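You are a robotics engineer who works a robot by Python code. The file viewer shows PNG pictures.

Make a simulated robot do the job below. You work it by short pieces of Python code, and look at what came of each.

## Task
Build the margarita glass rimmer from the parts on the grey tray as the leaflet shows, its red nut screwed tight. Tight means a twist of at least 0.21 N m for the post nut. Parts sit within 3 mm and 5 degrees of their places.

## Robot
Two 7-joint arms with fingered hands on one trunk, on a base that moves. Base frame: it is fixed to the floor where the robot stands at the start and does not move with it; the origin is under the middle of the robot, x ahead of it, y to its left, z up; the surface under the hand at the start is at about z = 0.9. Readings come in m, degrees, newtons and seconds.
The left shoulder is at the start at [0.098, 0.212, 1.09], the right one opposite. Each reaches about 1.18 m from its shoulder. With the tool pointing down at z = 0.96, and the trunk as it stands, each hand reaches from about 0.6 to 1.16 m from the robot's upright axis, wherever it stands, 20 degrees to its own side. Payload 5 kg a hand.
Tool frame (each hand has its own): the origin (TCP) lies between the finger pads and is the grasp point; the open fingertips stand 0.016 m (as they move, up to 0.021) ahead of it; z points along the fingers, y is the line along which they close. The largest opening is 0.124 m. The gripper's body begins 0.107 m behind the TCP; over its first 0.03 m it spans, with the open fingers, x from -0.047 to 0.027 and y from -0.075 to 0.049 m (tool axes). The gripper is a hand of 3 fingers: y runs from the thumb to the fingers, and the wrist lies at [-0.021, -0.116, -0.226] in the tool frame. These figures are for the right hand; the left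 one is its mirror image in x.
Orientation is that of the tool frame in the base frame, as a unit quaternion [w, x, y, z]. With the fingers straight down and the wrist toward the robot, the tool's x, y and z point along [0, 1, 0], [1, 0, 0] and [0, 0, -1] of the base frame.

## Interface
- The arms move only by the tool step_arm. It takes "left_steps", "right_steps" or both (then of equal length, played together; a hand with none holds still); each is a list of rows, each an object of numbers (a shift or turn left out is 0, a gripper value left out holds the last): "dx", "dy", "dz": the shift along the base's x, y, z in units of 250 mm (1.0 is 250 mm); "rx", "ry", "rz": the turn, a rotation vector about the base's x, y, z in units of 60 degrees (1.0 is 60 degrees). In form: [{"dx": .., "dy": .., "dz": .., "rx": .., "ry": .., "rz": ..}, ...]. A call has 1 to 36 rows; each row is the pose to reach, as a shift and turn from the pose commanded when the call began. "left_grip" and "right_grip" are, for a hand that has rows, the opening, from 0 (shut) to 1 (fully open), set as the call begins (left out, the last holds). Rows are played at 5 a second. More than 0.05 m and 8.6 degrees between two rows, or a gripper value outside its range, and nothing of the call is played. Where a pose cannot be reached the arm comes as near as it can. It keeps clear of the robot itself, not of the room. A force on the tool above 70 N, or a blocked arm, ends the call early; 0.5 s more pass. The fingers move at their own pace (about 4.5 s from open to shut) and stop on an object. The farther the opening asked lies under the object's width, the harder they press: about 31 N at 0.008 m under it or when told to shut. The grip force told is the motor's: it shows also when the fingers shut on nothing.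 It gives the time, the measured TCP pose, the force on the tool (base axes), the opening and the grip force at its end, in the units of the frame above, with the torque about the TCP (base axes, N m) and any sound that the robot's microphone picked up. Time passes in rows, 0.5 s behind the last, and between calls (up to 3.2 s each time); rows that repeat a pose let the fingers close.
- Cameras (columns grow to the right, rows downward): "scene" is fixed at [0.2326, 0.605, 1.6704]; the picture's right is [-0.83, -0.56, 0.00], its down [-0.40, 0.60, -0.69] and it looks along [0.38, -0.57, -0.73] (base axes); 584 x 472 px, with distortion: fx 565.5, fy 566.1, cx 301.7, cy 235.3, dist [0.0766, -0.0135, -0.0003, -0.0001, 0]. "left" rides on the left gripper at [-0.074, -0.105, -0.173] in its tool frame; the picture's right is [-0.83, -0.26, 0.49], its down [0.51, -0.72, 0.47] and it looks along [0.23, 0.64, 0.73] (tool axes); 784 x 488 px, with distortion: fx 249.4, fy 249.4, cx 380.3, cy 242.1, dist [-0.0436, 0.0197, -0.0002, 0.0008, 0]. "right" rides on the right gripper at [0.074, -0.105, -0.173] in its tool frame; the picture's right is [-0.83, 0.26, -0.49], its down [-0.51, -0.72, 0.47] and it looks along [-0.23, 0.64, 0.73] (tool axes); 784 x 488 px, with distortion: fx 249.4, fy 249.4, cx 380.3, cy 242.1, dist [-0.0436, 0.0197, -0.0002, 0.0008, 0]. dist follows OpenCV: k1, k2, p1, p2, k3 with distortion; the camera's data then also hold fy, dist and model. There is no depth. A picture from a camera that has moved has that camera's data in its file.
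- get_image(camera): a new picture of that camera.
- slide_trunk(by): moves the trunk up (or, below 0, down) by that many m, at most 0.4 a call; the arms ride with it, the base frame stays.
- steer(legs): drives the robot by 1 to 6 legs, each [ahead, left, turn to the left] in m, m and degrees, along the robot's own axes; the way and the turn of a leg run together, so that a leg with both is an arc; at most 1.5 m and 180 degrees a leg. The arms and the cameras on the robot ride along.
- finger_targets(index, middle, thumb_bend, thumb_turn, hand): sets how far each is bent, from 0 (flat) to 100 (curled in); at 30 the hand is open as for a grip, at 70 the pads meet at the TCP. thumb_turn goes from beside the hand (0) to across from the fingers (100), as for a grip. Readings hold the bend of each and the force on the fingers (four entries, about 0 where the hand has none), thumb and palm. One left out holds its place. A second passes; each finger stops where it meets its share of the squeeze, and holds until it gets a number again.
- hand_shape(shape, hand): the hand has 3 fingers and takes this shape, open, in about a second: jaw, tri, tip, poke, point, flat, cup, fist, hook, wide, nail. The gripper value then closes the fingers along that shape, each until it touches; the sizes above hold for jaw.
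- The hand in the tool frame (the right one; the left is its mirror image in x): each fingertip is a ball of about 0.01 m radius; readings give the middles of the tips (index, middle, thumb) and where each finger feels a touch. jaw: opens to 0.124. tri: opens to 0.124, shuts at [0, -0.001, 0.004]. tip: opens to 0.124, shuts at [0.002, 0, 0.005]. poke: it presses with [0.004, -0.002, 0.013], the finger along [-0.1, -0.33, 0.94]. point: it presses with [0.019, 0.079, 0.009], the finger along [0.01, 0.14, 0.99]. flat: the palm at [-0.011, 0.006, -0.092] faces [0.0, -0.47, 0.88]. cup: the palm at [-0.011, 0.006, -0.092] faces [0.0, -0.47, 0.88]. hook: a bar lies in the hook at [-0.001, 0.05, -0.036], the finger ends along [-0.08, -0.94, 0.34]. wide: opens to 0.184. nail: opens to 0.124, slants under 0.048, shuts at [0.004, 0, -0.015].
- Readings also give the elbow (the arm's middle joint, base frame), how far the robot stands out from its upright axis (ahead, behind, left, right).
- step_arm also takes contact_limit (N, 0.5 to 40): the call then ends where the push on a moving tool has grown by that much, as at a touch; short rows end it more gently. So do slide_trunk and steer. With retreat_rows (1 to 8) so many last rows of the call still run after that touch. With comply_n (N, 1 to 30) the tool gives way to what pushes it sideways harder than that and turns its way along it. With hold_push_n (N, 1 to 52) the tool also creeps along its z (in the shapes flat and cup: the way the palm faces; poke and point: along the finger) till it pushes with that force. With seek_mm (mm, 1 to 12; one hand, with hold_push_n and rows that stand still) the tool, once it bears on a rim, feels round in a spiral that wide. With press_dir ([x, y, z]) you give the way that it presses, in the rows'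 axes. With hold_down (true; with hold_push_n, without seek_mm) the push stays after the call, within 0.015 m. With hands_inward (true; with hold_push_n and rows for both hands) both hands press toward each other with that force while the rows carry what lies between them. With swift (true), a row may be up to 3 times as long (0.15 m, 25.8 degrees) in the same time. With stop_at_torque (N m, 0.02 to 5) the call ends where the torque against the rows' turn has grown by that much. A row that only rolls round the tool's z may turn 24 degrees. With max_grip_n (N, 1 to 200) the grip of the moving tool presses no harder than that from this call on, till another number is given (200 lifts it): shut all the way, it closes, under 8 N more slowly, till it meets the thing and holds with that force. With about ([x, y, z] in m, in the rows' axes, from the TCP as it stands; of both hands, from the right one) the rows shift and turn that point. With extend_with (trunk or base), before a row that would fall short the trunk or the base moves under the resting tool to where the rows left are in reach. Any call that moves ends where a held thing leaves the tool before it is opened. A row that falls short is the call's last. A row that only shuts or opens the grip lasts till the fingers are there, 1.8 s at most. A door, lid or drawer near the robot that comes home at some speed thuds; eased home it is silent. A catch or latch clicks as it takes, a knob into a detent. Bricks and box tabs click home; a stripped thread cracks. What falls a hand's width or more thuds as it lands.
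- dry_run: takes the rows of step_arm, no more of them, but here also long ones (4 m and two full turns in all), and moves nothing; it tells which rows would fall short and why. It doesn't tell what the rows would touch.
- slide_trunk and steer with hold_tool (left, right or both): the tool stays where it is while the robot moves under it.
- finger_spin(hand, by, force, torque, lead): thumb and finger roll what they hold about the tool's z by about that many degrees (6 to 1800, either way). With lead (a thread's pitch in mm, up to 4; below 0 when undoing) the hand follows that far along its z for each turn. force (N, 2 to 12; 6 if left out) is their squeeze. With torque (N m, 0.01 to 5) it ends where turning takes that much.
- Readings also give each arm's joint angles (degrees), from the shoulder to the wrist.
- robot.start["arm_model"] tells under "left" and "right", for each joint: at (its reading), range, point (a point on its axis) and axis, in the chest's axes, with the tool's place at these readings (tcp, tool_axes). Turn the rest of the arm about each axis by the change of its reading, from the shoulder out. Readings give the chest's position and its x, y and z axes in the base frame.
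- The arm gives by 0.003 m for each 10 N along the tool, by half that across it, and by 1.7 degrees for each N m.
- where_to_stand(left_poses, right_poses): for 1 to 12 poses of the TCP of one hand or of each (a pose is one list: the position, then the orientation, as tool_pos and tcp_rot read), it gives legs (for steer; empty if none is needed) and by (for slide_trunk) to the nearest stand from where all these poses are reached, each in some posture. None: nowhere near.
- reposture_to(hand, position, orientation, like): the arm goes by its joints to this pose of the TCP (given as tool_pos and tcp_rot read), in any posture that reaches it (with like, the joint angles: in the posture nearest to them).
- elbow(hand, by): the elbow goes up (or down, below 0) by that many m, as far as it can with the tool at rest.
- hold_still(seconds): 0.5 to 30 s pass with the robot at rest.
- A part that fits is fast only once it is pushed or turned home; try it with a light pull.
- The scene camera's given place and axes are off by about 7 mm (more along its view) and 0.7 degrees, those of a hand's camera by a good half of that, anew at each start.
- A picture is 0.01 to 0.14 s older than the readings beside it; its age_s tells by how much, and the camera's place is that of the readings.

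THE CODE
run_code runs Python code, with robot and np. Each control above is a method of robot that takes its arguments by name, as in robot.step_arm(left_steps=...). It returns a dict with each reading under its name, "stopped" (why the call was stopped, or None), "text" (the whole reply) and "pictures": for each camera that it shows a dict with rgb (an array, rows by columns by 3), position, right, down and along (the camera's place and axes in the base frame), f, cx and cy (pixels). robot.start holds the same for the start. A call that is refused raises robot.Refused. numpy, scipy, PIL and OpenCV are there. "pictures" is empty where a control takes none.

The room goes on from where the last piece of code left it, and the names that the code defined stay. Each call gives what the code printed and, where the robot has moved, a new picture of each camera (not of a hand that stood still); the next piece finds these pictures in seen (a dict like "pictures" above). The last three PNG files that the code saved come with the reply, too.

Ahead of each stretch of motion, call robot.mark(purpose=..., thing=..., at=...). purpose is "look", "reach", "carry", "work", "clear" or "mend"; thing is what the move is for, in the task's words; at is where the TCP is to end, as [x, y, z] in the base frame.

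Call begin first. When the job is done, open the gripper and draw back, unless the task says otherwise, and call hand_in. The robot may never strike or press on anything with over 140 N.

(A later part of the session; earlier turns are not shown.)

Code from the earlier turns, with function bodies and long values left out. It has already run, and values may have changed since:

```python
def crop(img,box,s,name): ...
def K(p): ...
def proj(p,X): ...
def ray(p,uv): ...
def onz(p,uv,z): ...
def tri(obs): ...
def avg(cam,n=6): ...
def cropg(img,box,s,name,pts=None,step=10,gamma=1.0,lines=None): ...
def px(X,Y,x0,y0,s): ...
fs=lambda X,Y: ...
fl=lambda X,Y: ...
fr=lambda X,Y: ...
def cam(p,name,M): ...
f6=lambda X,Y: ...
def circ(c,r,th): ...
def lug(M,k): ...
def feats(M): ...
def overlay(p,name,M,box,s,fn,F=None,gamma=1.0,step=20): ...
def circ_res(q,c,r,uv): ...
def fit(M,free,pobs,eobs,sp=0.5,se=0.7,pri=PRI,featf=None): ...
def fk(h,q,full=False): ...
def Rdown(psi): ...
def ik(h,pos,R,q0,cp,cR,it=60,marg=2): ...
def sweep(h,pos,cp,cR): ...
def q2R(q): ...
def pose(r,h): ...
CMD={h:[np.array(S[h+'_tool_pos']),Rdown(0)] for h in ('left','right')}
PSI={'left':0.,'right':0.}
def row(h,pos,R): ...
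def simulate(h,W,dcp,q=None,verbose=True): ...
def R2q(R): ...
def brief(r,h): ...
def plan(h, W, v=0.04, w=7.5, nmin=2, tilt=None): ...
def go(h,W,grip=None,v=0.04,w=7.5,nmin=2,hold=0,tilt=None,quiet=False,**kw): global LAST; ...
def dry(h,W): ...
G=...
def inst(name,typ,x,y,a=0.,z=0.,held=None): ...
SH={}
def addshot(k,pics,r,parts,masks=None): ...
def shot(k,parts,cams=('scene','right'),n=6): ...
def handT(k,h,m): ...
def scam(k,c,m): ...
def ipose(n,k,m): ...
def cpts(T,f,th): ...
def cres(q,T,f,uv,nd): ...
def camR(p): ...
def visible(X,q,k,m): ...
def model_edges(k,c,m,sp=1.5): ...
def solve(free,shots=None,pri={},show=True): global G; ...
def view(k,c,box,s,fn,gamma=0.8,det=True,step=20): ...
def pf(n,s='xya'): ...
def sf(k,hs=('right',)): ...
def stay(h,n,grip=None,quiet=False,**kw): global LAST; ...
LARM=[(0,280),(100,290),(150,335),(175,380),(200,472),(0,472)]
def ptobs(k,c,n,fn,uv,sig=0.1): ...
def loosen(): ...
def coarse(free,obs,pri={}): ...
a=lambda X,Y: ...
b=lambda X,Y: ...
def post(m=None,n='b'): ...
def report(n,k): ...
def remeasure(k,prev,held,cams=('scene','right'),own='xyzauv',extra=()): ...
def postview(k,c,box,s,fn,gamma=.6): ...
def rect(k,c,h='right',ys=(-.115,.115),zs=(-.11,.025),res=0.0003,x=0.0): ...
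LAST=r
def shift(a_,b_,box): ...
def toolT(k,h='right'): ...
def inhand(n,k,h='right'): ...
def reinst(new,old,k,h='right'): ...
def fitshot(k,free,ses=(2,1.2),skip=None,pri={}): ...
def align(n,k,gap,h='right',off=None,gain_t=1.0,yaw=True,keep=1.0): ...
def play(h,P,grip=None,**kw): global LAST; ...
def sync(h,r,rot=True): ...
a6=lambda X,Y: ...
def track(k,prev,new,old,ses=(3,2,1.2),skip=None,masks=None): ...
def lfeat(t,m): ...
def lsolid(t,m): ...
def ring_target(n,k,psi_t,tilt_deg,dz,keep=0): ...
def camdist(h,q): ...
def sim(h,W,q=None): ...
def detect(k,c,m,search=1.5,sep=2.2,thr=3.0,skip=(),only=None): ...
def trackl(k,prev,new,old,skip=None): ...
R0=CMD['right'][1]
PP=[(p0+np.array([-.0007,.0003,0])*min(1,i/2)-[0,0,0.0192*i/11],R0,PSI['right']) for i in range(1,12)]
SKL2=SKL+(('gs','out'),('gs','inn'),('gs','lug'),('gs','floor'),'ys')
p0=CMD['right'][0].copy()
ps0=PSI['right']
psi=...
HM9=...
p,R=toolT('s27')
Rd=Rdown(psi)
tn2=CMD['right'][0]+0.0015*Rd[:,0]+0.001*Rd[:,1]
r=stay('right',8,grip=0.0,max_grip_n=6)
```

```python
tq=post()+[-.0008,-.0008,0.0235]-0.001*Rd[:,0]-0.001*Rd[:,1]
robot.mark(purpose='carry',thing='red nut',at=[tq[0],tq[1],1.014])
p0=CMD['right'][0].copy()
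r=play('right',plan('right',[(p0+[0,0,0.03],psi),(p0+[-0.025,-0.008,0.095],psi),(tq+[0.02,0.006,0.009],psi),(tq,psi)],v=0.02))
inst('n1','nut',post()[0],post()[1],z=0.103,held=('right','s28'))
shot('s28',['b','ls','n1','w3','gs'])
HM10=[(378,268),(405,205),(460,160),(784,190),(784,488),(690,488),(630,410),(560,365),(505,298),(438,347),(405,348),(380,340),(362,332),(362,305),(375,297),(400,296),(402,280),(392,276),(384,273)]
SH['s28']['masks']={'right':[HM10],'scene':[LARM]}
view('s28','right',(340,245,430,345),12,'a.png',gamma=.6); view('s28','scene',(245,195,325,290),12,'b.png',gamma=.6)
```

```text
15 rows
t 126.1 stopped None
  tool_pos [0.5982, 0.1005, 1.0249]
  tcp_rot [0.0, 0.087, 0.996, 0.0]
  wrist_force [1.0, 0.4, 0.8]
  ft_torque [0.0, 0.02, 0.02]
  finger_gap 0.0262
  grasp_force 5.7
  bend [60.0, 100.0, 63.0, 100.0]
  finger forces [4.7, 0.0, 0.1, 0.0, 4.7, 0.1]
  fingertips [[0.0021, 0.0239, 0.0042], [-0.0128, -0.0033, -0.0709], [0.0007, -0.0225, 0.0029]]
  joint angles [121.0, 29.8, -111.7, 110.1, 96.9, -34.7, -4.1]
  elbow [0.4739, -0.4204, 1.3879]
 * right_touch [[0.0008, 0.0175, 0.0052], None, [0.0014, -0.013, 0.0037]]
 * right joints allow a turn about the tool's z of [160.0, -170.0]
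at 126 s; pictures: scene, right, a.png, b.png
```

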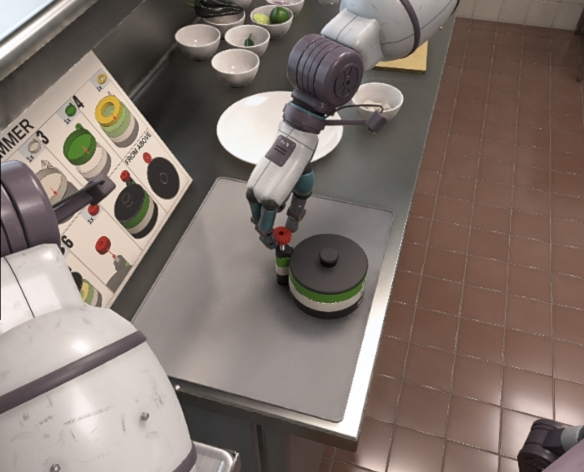

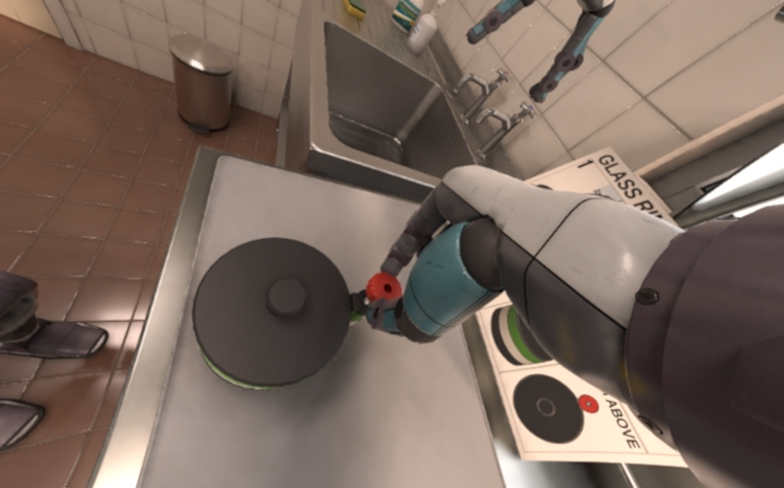

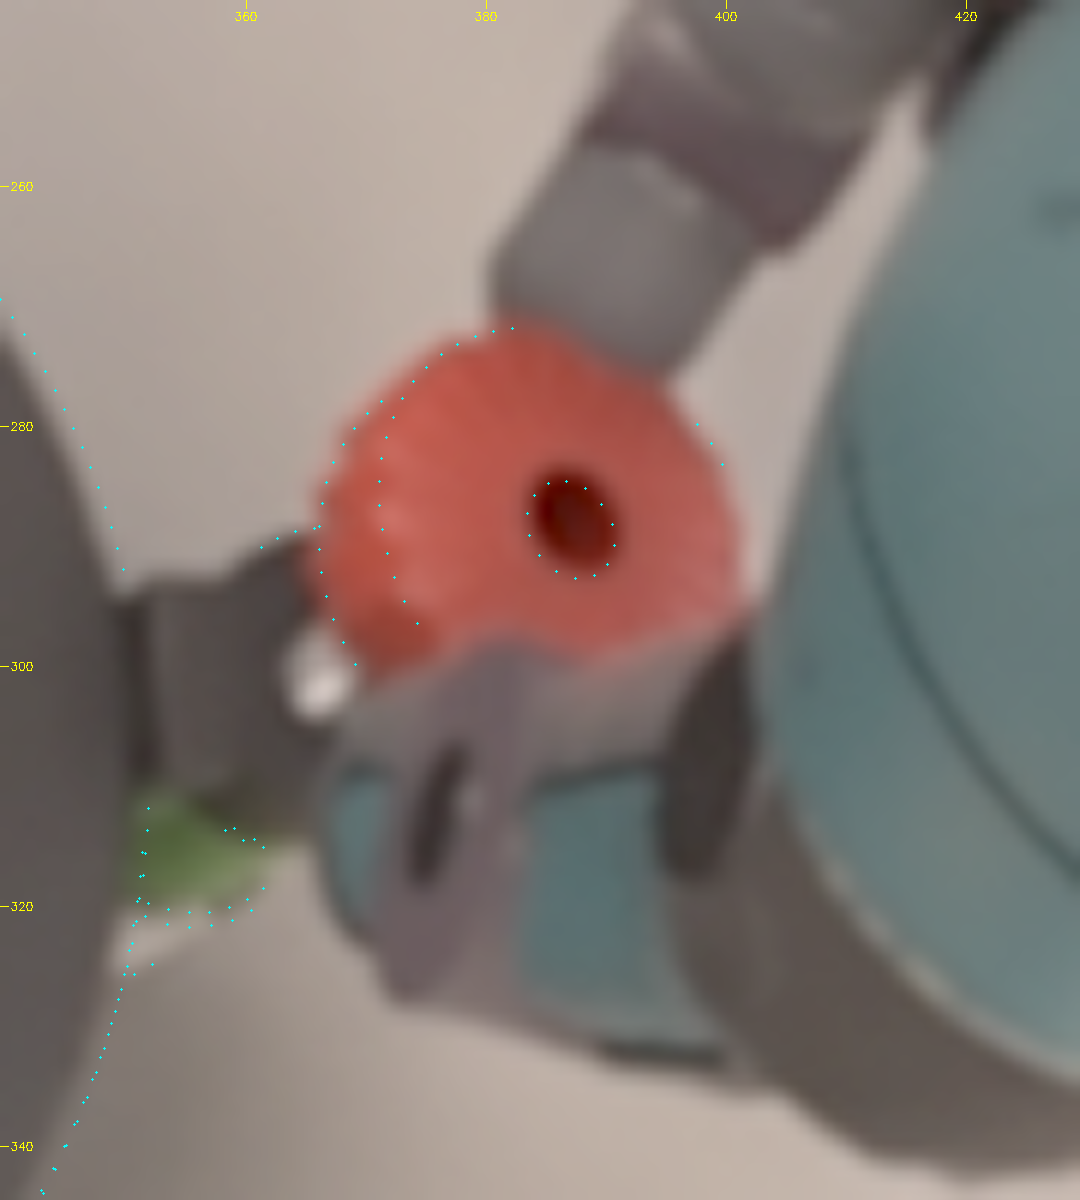

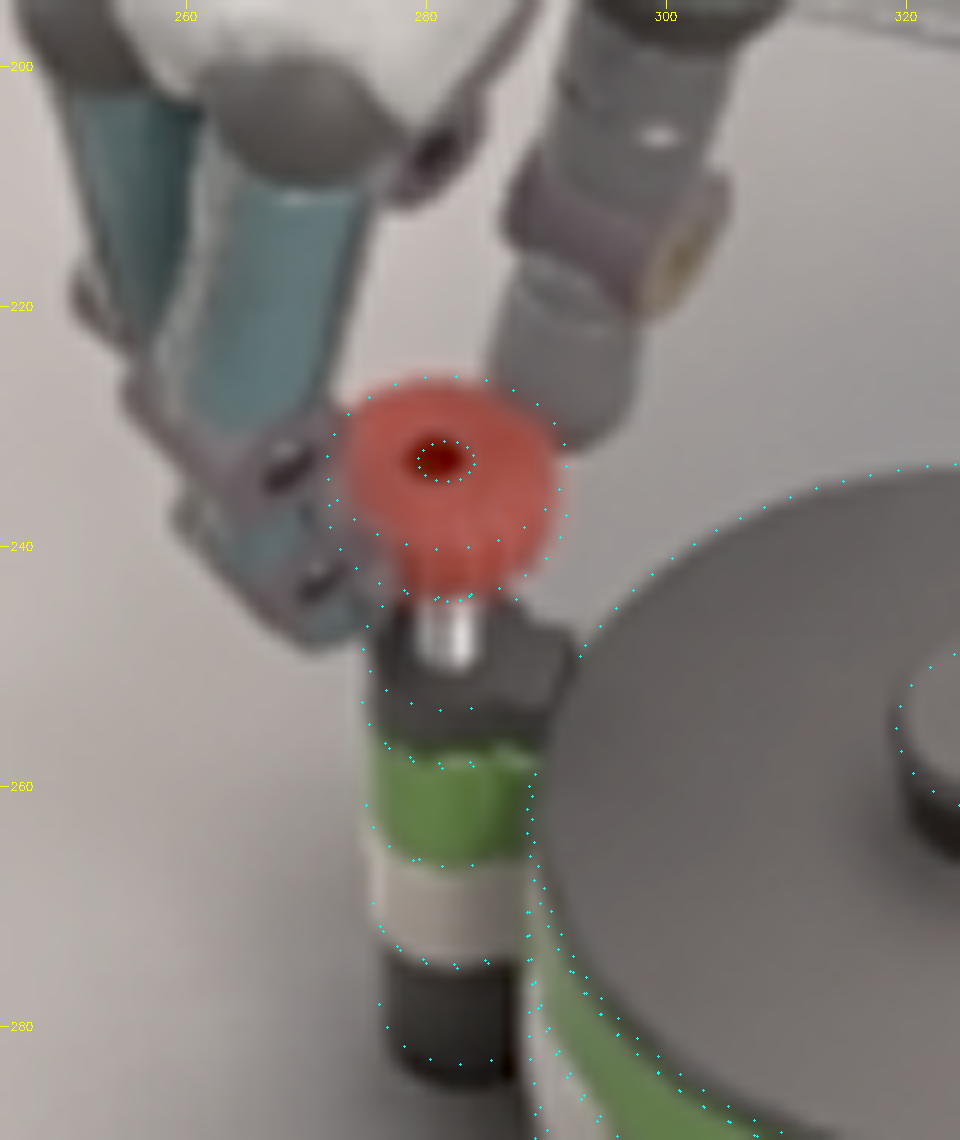

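```python
SH['s28']['masks']={'right':[HM10,[(358,286),(370,286),(374,306),(358,306)]],'scene':[LARM,[(245,190),(278,190),(273,226),(275,238),(279,243),(276,251),(255,251)],[(284,200),(306,200),(300,232),(290,234),(284,228)]]}
fitshot('s28',pf('n1','xyzuv'),ses=(2.5,1.2,1.0),skip=SKL2,pri={'n1.u':(0,.04),'n1.v':(0,.04)})
def nutrep(n,k):
    t,R=ipose(n,k,G); p,Rt=toolT(k)
    print('nut disc bottom - post top',(t-post())*1e3,'top',(t+R[:,2]*G['nH']-post())*1e3,'tilt',np.degrees(R[:2,2]),'in tool',(Rt.T@(t+R[:,2]*G['nH']/2-p))*1e3,'tcp',p,'cmd',CMD['right'][0])
nutrep('n1','s28')
view('s28','right',(340,245,430,345),12,'a.png',gamma=.6); view('s28','scene',(245,195,325,290),12,'b.png',gamma=.6); view('s28','right',(180,220,430,400),5,'c.png',gamma=.6)
```

```text
median px {'s28/scene': (0.1, 326), 's28/right': (0.15, 417)}
n1.x 599.0±0.3, n1.y 102.8±0.3, n1.z 103.2±0.3, n1.u -0.84±1.22°, n1.v 0.83±1.03°
nut disc bottom - post top [ 0.9126  0.8784 13.9851] top [ 1.0478  1.0155 23.3705] tilt [0.8252 0.837 ] in tool [0.5612 2.3197 5.9733] tcp [0.5992 0.1004 1.0257] cmd [0.5981 0.0999 1.0245]
at 126 s; pictures: a.png, b.png, c.png
```

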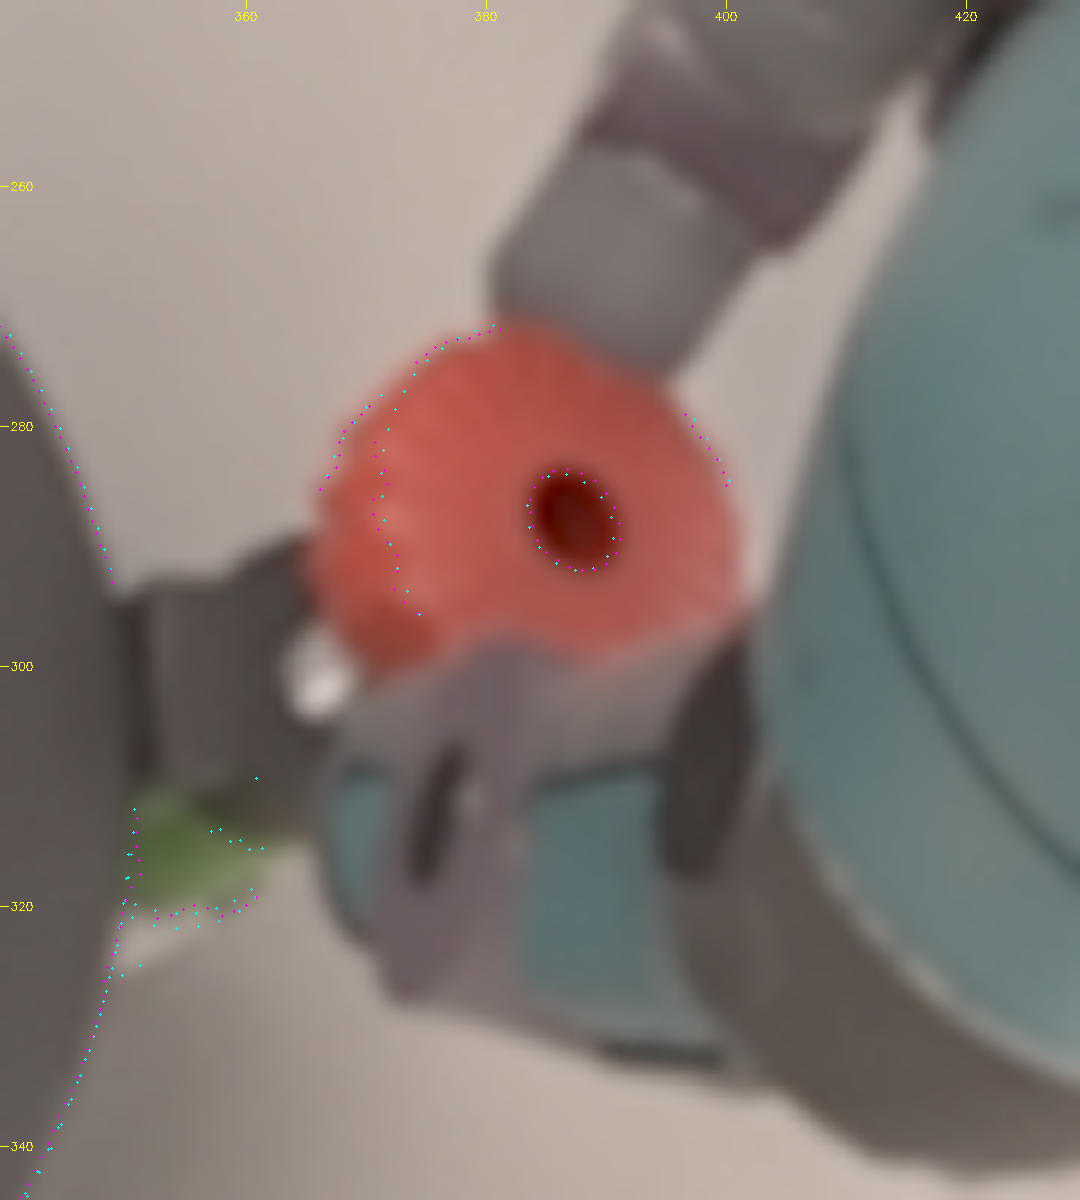

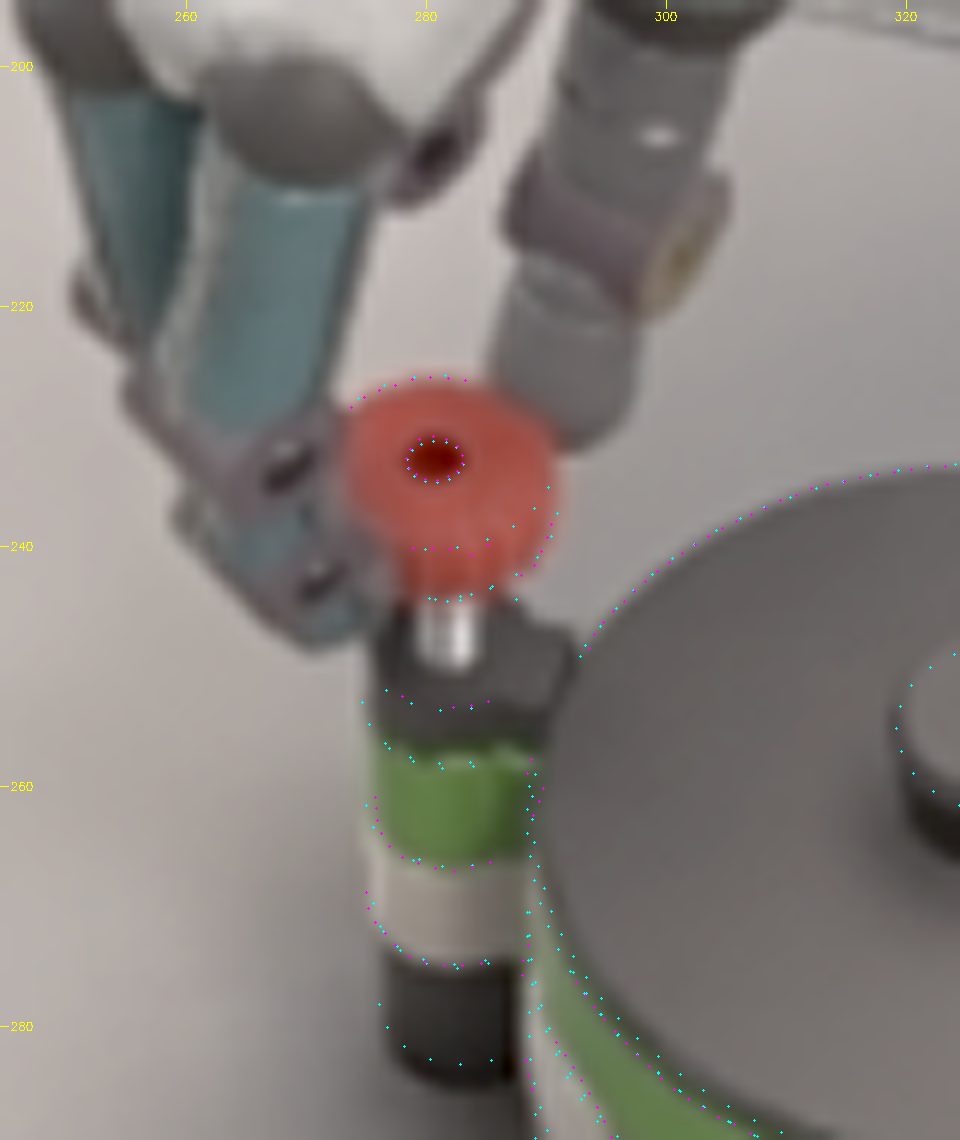

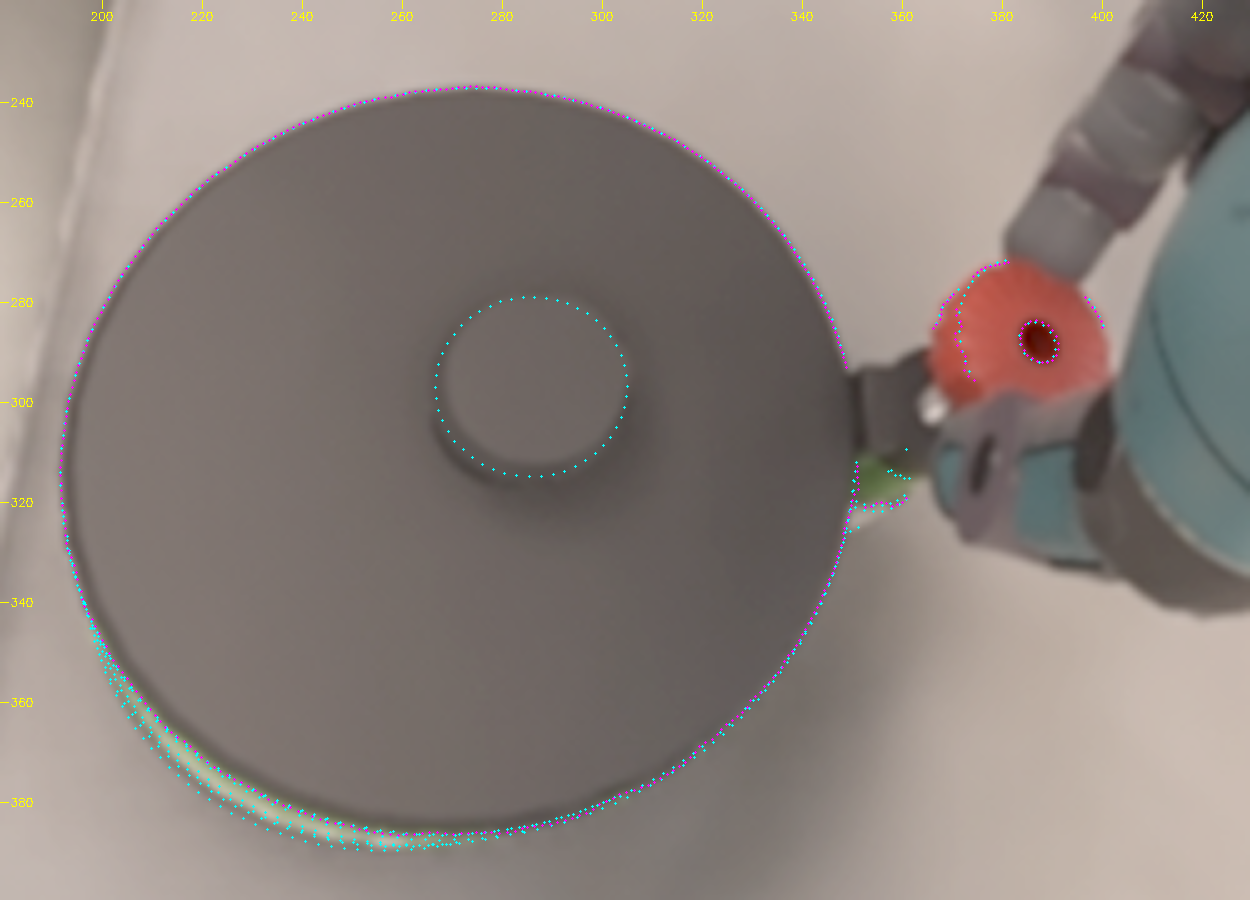

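```python
p0=CMD['right'][0].copy(); p1=p0+[-.0009,-.0008,0]
PP=[(p1-[0,0,z],Rd,psi) for z in [.002,.0045,.0065]+list(np.arange(.0075,.0166,.001))]
r=play('right',PP,contact_limit=2.0)
def trackn(k,prev,new,old,dz=0):
    shot(k,SH[prev]['parts']); reinst(new,old,k)
    d=proj(scam(k,'scene',G),toolT(k)[0])[0]-proj(scam('s28','scene',G),toolT('s28')[0])[0]
    m=SH['s28']['masks']; SH[k]['masks']={'right':[HM10],'scene':[LARM]+[np.array(x)+d for x in m['scene'][1:]]}
    fitshot(k,pf(new,'xyzuv'),ses=(2.5,1.2,1.0),skip=SKL2+('ptop',),pri={new+'.u':(0,.06),new+'.v':(0,.06)}); nutrep(new,k)
    view(k,'right',(340,245,430,345),9,'a.png',gamma=.6); view(k,'scene',(245,195,325,290),9,'b.png',gamma=.6)
trackn('s29','s28','n2','n1')
```

```text
13 rows
t 128.9 stopped None
  tool_pos [0.5962, 0.1003, 1.0084]
  tcp_rot [-0.001, 0.087, 0.996, 0.0]
  wrist_force [0.2, -0.2, 0.4]
  ft_torque [0.03, -0.03, 0.04]
  finger_gap 0.0271
  grasp_force 6.2
  bend [60.0, 100.0, 62.0, 100.0]
  finger forces [4.5, 0.0, 0.0, 0.1, 5.0, 0.0]
  fingertips [[0.0021, 0.0239, 0.0042], [-0.0128, -0.0033, -0.0709], [0.0007, -0.0225, 0.0029]]
  joint angles [119.8, 29.6, -112.3, 109.9, 95.2, -33.9, -3.6]
  elbow [0.4763, -0.4214, 1.377]
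 * right_touch [[0.0011, 0.0162, 0.0047], None, [0.0009, -0.0132, 0.0028]]
 * right joints allow a turn about the tool's z of [160.0, -170.0]
median px {'s29/scene': (0.1, 326), 's29/right': (0.13, 441)}
n2.x 597.8±0.3, n2.y 102.1±0.3, n2.z 87.3±0.3, n2.u -0.28±1.36°, n2.v 0.03±1.07°
nut disc bottom - post top [-0.3669  0.1827 -1.9714] top [-0.3614  0.2279  7.4158] tilt [0.0335 0.276 ] in tool [0.805  2.0479 6.0427] tcp [0.5982 0.0999 1.0098] cmd [0.5972 0.0991 1.008 ]
at 129 s; pictures: scene, right, a.png, b.png
```

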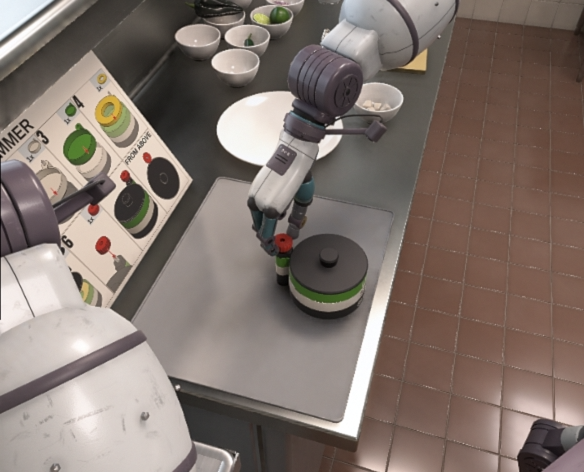

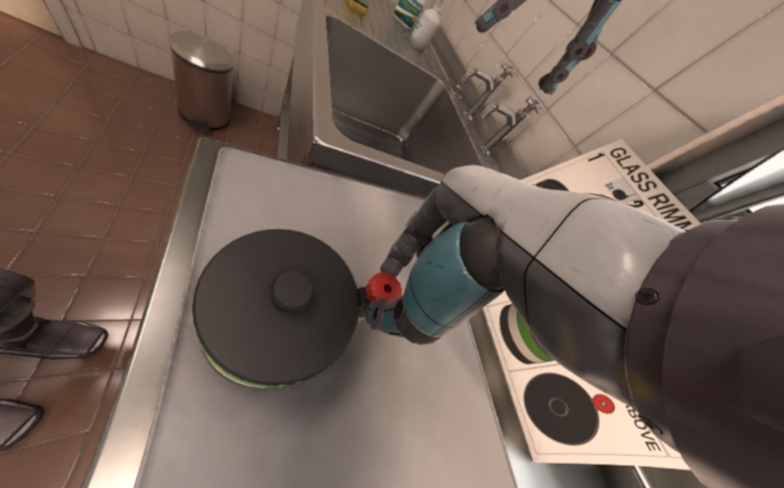

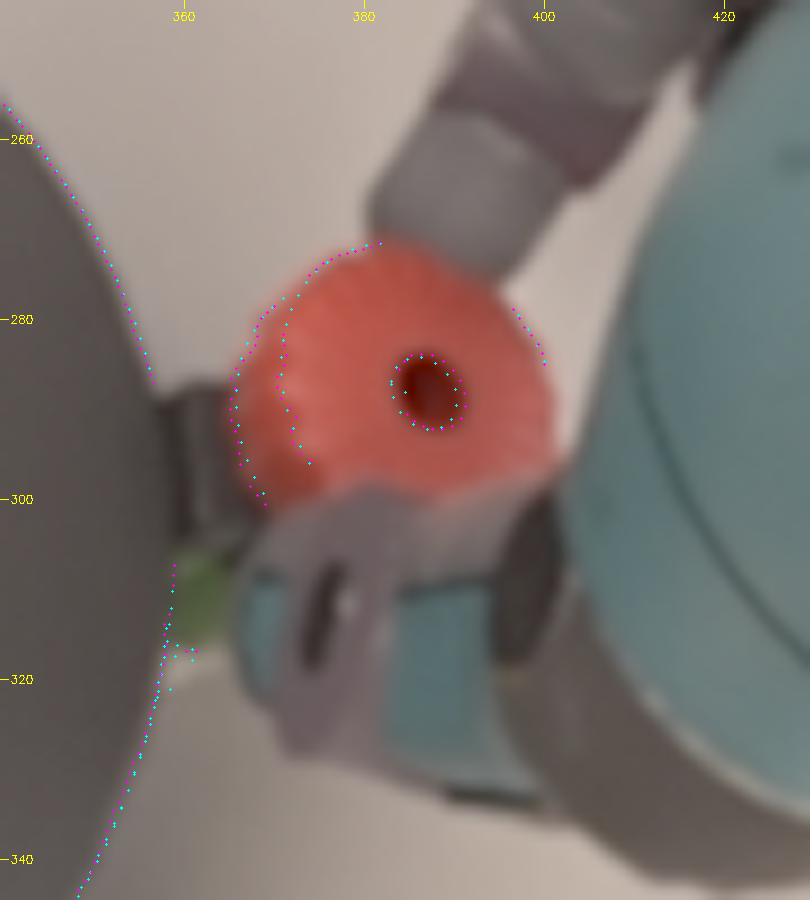

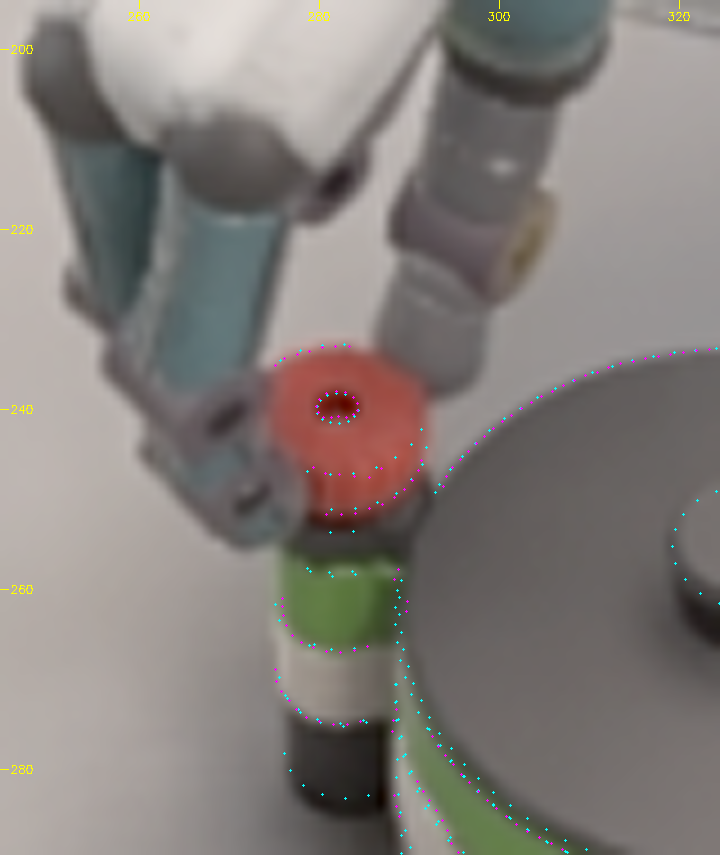

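```python
robot.mark(purpose='work',thing='red nut',at=[0.597,0.0995,1.003])
r=stay('right',4,hold_push_n=2.5)
trackn('s30','s29','n3','n2')
```

```text
t 129.9 stopped None
  tool_pos [0.5962, 0.1003, 1.0079]
  tcp_rot [-0.001, 0.087, 0.996, 0.001]
  wrist_force [0.2, 0.1, 2.7]
  ft_torque [0.03, 0.02, -0.02]
  finger_gap 0.0271
  grasp_force 6.2
  bend [60.0, 100.0, 62.0, 100.0]
  finger forces [4.9, 0.0, 0.1, 0.0, 5.2, 0.0]
  fingertips [[0.0021, 0.0239, 0.0042], [-0.0128, -0.0033, -0.0709], [0.0007, -0.0225, 0.0029]]
  joint angles [119.7, 29.6, -112.3, 109.9, 95.2, -33.9, -3.7]
  elbow [0.4763, -0.4214, 1.377]
 * left_mean force [-0.07, -0.23, -0.05]
 * right_mean force [0.51, -0.84, 2.25]
 * right_touch [[0.0008, 0.0163, 0.0049], None, [0.0006, -0.0132, 0.0036]]
 * right joints allow a turn about the tool's z of [160.0, -170.0]
median px {'s30/scene': (0.1, 325), 's30/right': (0.1, 438)}
n3.x 597.7±0.3, n3.y 102.1±0.3, n3.z 87.2±0.3, n3.u -0.25±1.36°, n3.v -0.05±1.05°
nut disc bottom - post top [-0.3771  0.1691 -2.0145] top [-0.3845  0.2103  7.3728] tilt [-0.0452  0.2512] in tool [0.854  2.0324 5.6728] tcp [0.5982 0.0999 1.0094] cmd [0.5962 0.1003 1.0079]
at 130 s; pictures: scene, a.png, b.png
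```

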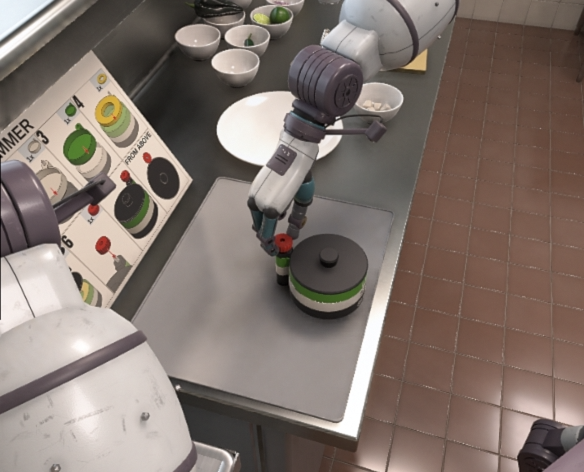

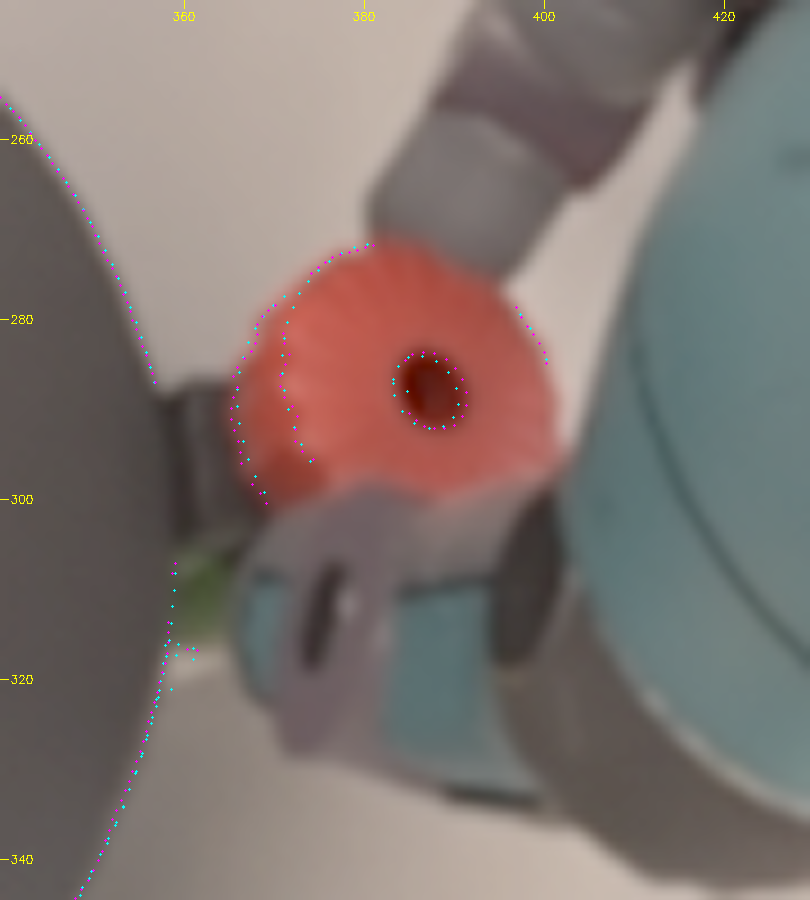

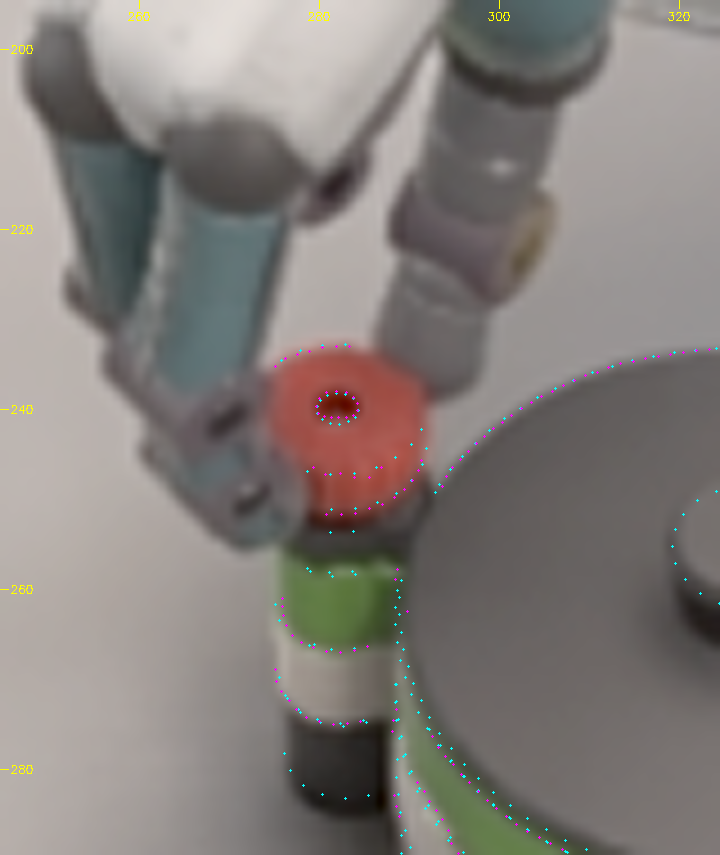

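```python
r=robot.finger_spin(hand='right',by=360,force=6,torque=0.08,lead=1.5); LAST=r; brief(r,'right')
trackn('s31','s30','n4','n3')
```

```text
t 150.4 stopped None
  tool_pos [0.5961, 0.101, 1.0051]
  tcp_rot [-0.001, 0.084, 0.996, 0.0]
  wrist_force [-0.1, 0.5, -0.3]
  ft_torque [0.01, -0.01, 0.0]
  finger_gap 0.0279
  grasp_force 0.0
  bend [59.0, 95.0, 64.0, 100.0]
  finger forces [0.1, 0.0, 0.0, 0.0, 0.1, 0.0]
  fingertips [[0.01, 0.0262, 0.0052], [-0.0128, -0.0028, -0.0611], [-0.0096, -0.0232, 0.0044]]
  joint angles [119.5, 29.5, -112.4, 109.8, 94.9, -33.8, -3.5]
  elbow [0.4768, -0.4186, 1.3772]
 * fingers rolled 360.0
 * strokes 10
median px {'s31/scene': (0.1, 322), 's31/right': (0.1, 439)}
n4.x 597.7±0.3, n4.y 102.0±0.3, n4.z 85.4±0.3, n4.u 0.27±1.40°, n4.v 0.20±1.06°
nut disc bottom - post top [-0.4464  0.1317 -3.9042] top [-0.4133  0.0873  5.483 ] tilt [ 0.2017 -0.2709] in tool [0.7359 2.0344 4.6742] tcp [0.5981 0.0999 1.0065] cmd [0.5962 0.1003 1.0079]
at 150 s; pictures: scene, a.png, b.png
```

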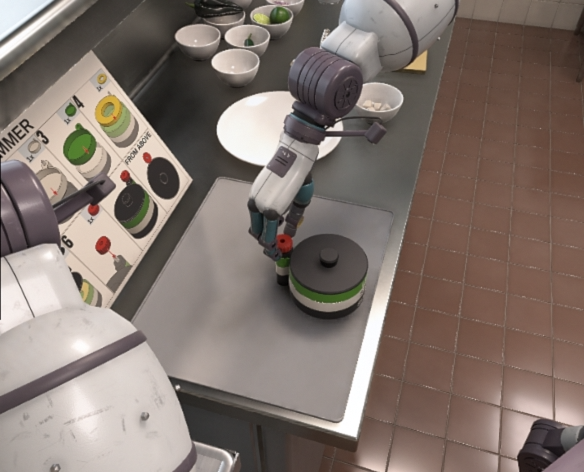

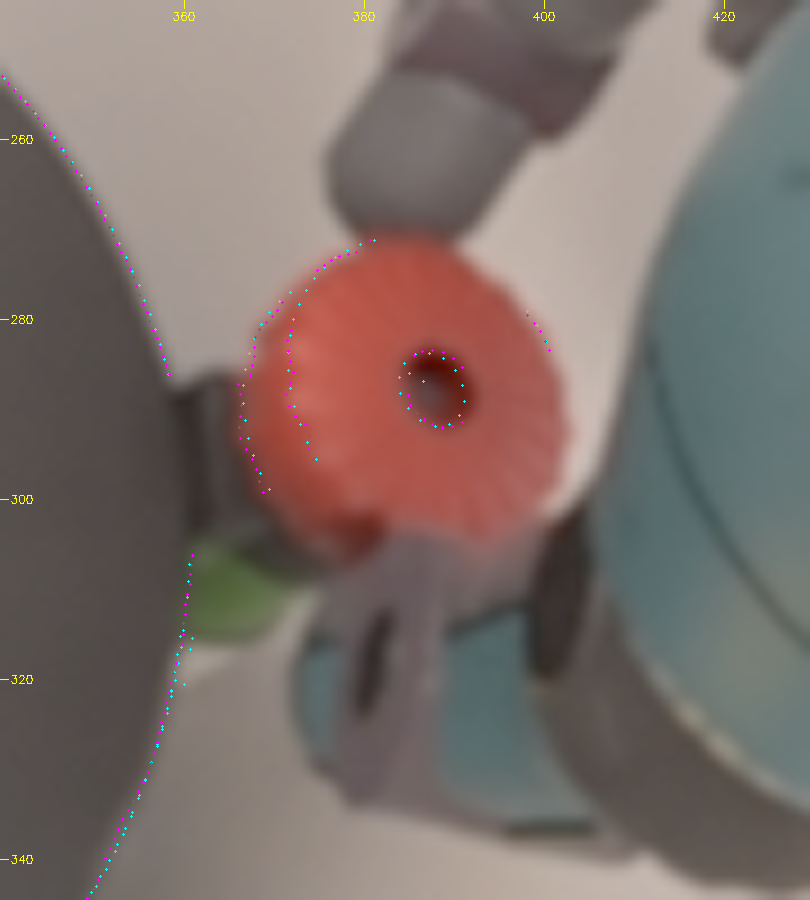

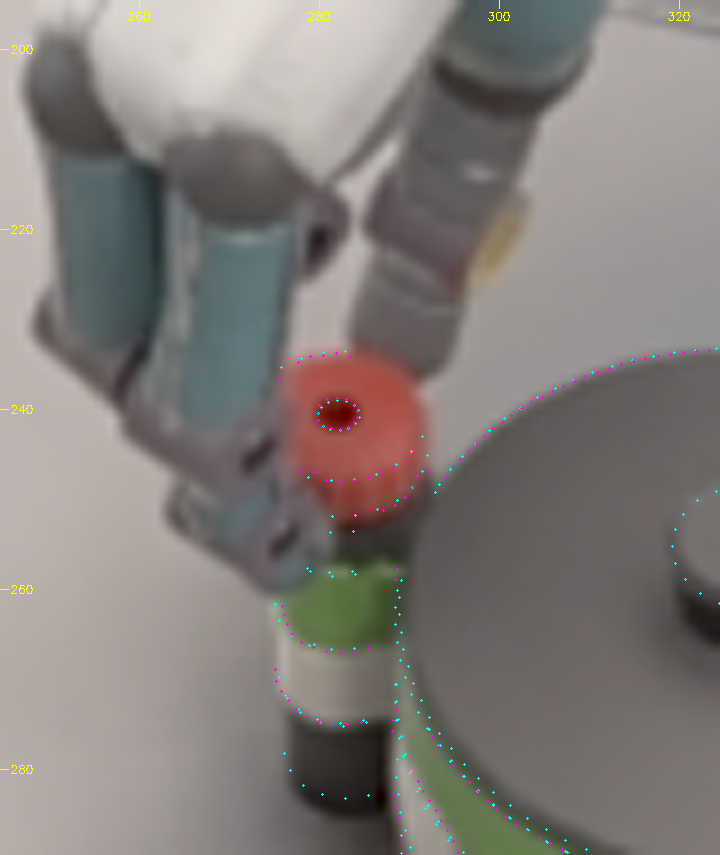

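```python
r=robot.finger_spin(hand='right',by=800,force=6,torque=0.08,lead=1.6); LAST=r; brief(r,'right')
trackn('s32','s31','n5','n4')
```

```text
t 174.9 stopped the twist at the wrist rose to the torque asked for
  tool_pos [0.5977, 0.1002, 1.0029]
  tcp_rot [-0.001, 0.087, 0.996, 0.0]
  wrist_force [-0.1, -0.5, 0.4]
  ft_torque [0.01, -0.01, 0.01]
  finger_gap 0.0367
  grasp_force 0.1
  bend [57.0, 95.0, 59.0, 100.0]
  finger forces [0.1, 0.1, 0.0, 0.0, 0.1, 0.1]
  fingertips [[0.0019, 0.0292, 0.0054], [-0.0124, -0.0038, -0.0611], [0.0, -0.0277, 0.0038]]
  joint angles [119.4, 29.5, -112.5, 109.8, 94.7, -33.7, -3.4]
  elbow [0.4796, -0.4187, 1.3739]
 * left_mean force [0.01, 0.09, 0.17]
 * right_mean force [0.24, -0.31, 0.03]
 * fingers rolled 440.0
 * strokes 11
median px {'s32/scene': (0.17, 300), 's32/right': (0.19, 437)}
n5.x 597.7±0.3, n5.y 101.6±0.4, n5.z 83.0±0.4, n5.u 0.56±1.30°, n5.v 0.78±1.02°
nut disc bottom - post top [-0.3698 -0.2473 -6.2449] top [-0.2425 -0.3391  3.1411] tilt [ 0.7769 -0.5602] in tool [0.9333 1.8246 4.6636] tcp [0.5984 0.0996 1.0042] cmd [0.5962 0.1003 1.0079]
at 175 s; pictures: scene, right, a.png, b.png
```

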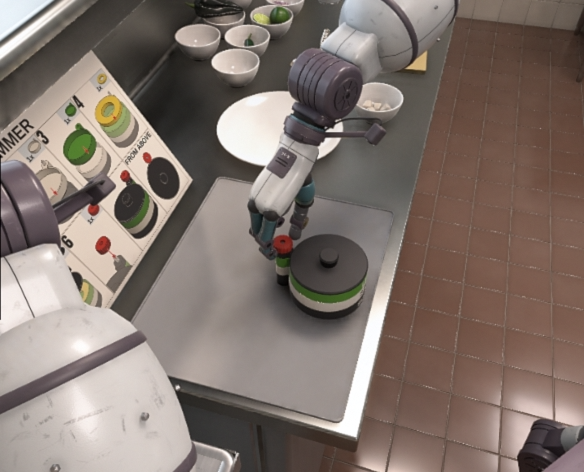

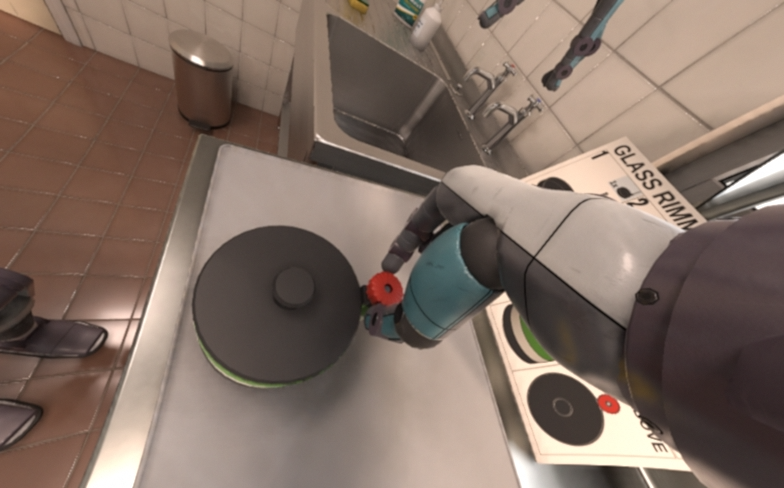

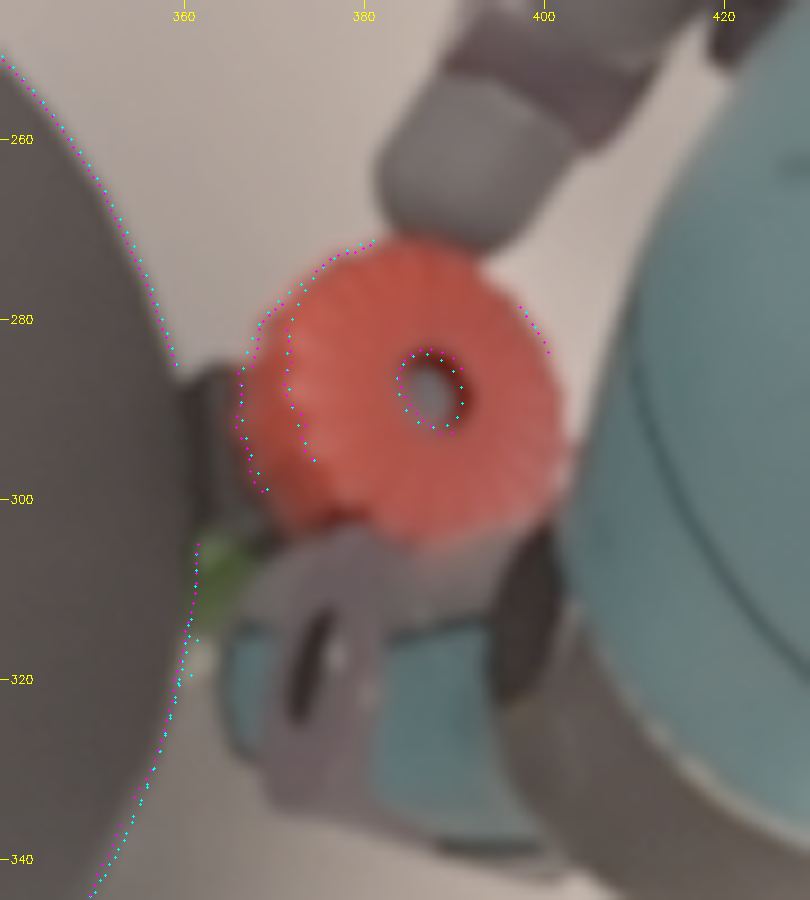

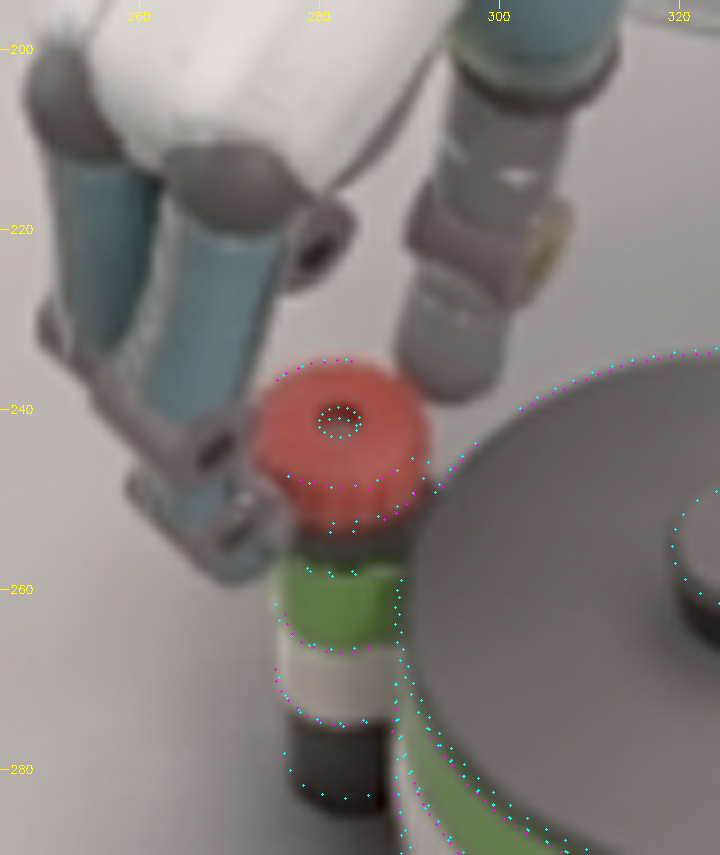

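```python
inst('ls2','lid',G['ls.x'],G['ls.y'],G['ls.a'],z=G['ls.z']); SH['s32']['parts']=['ls2' if n=='ls' else n for n in SH['s32']['parts']]
fitshot('s32',pf('n5','xyz')+pf('ls2'),ses=(1.5,1.0),skip=SKL2+('ptop','hole'),pri={'ls2.a':(G['ls.a'],.02)}); nutrep('n5','s32')
A_,B_=SH['s30']['pics']['scene']['rgb'],SH['s32']['pics']['scene']['rgb']
for nm,bx in dict(baselug=(272,277,290,290),basebottom=(305,313,350,324),baselabel=(354,292,370,310),lidtop=(305,228,370,255),knob=(316,246,342,272),whitegreen=(300,297,345,306)).items():
    try: print(nm,shift(A_,B_,bx))
    except Exception as e: print(nm,'fail')
d=np.clip(128+3*(B_.astype(float)-A_.astype(float)*B_.mean()/A_.mean()),0,255).astype(np.uint8)
cropg(d,(250,215,390,330),9,'a.png'); cropg(B_,(250,215,390,330),9,'b.png',gamma=.6)
```

```text
median px {'s32/scene': (0.07, 306), 's32/right': (0.14, 420)}
n5.x 596.8±0.3, n5.y 101.6±0.3, n5.z 83.5±0.4, ls2.x 522.7±0.2, ls2.y 79.9±0.2, ls2.a 16.72±0.85°
nut disc bottom - post top [-1.2726 -0.2971 -5.7291] top [-1.1453 -0.3889  3.657 ] tilt [ 0.7769 -0.5602] in tool [1.0095 1.1961 4.1935] tcp [0.5977 0.1002 1.0042] cmd [0.5962 0.1003 1.0079]
baselug [ 0.0224 -0.2344]
basebottom [ 0.1141 -0.0174]
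baselabel [-0.1126  0.467 ]
lidtop [0.1514 0.4604]
knob [0.0969 0.355 ]
whitegreen [0.2663 0.0559]
at 175 s; pictures: a.png, b.png
```

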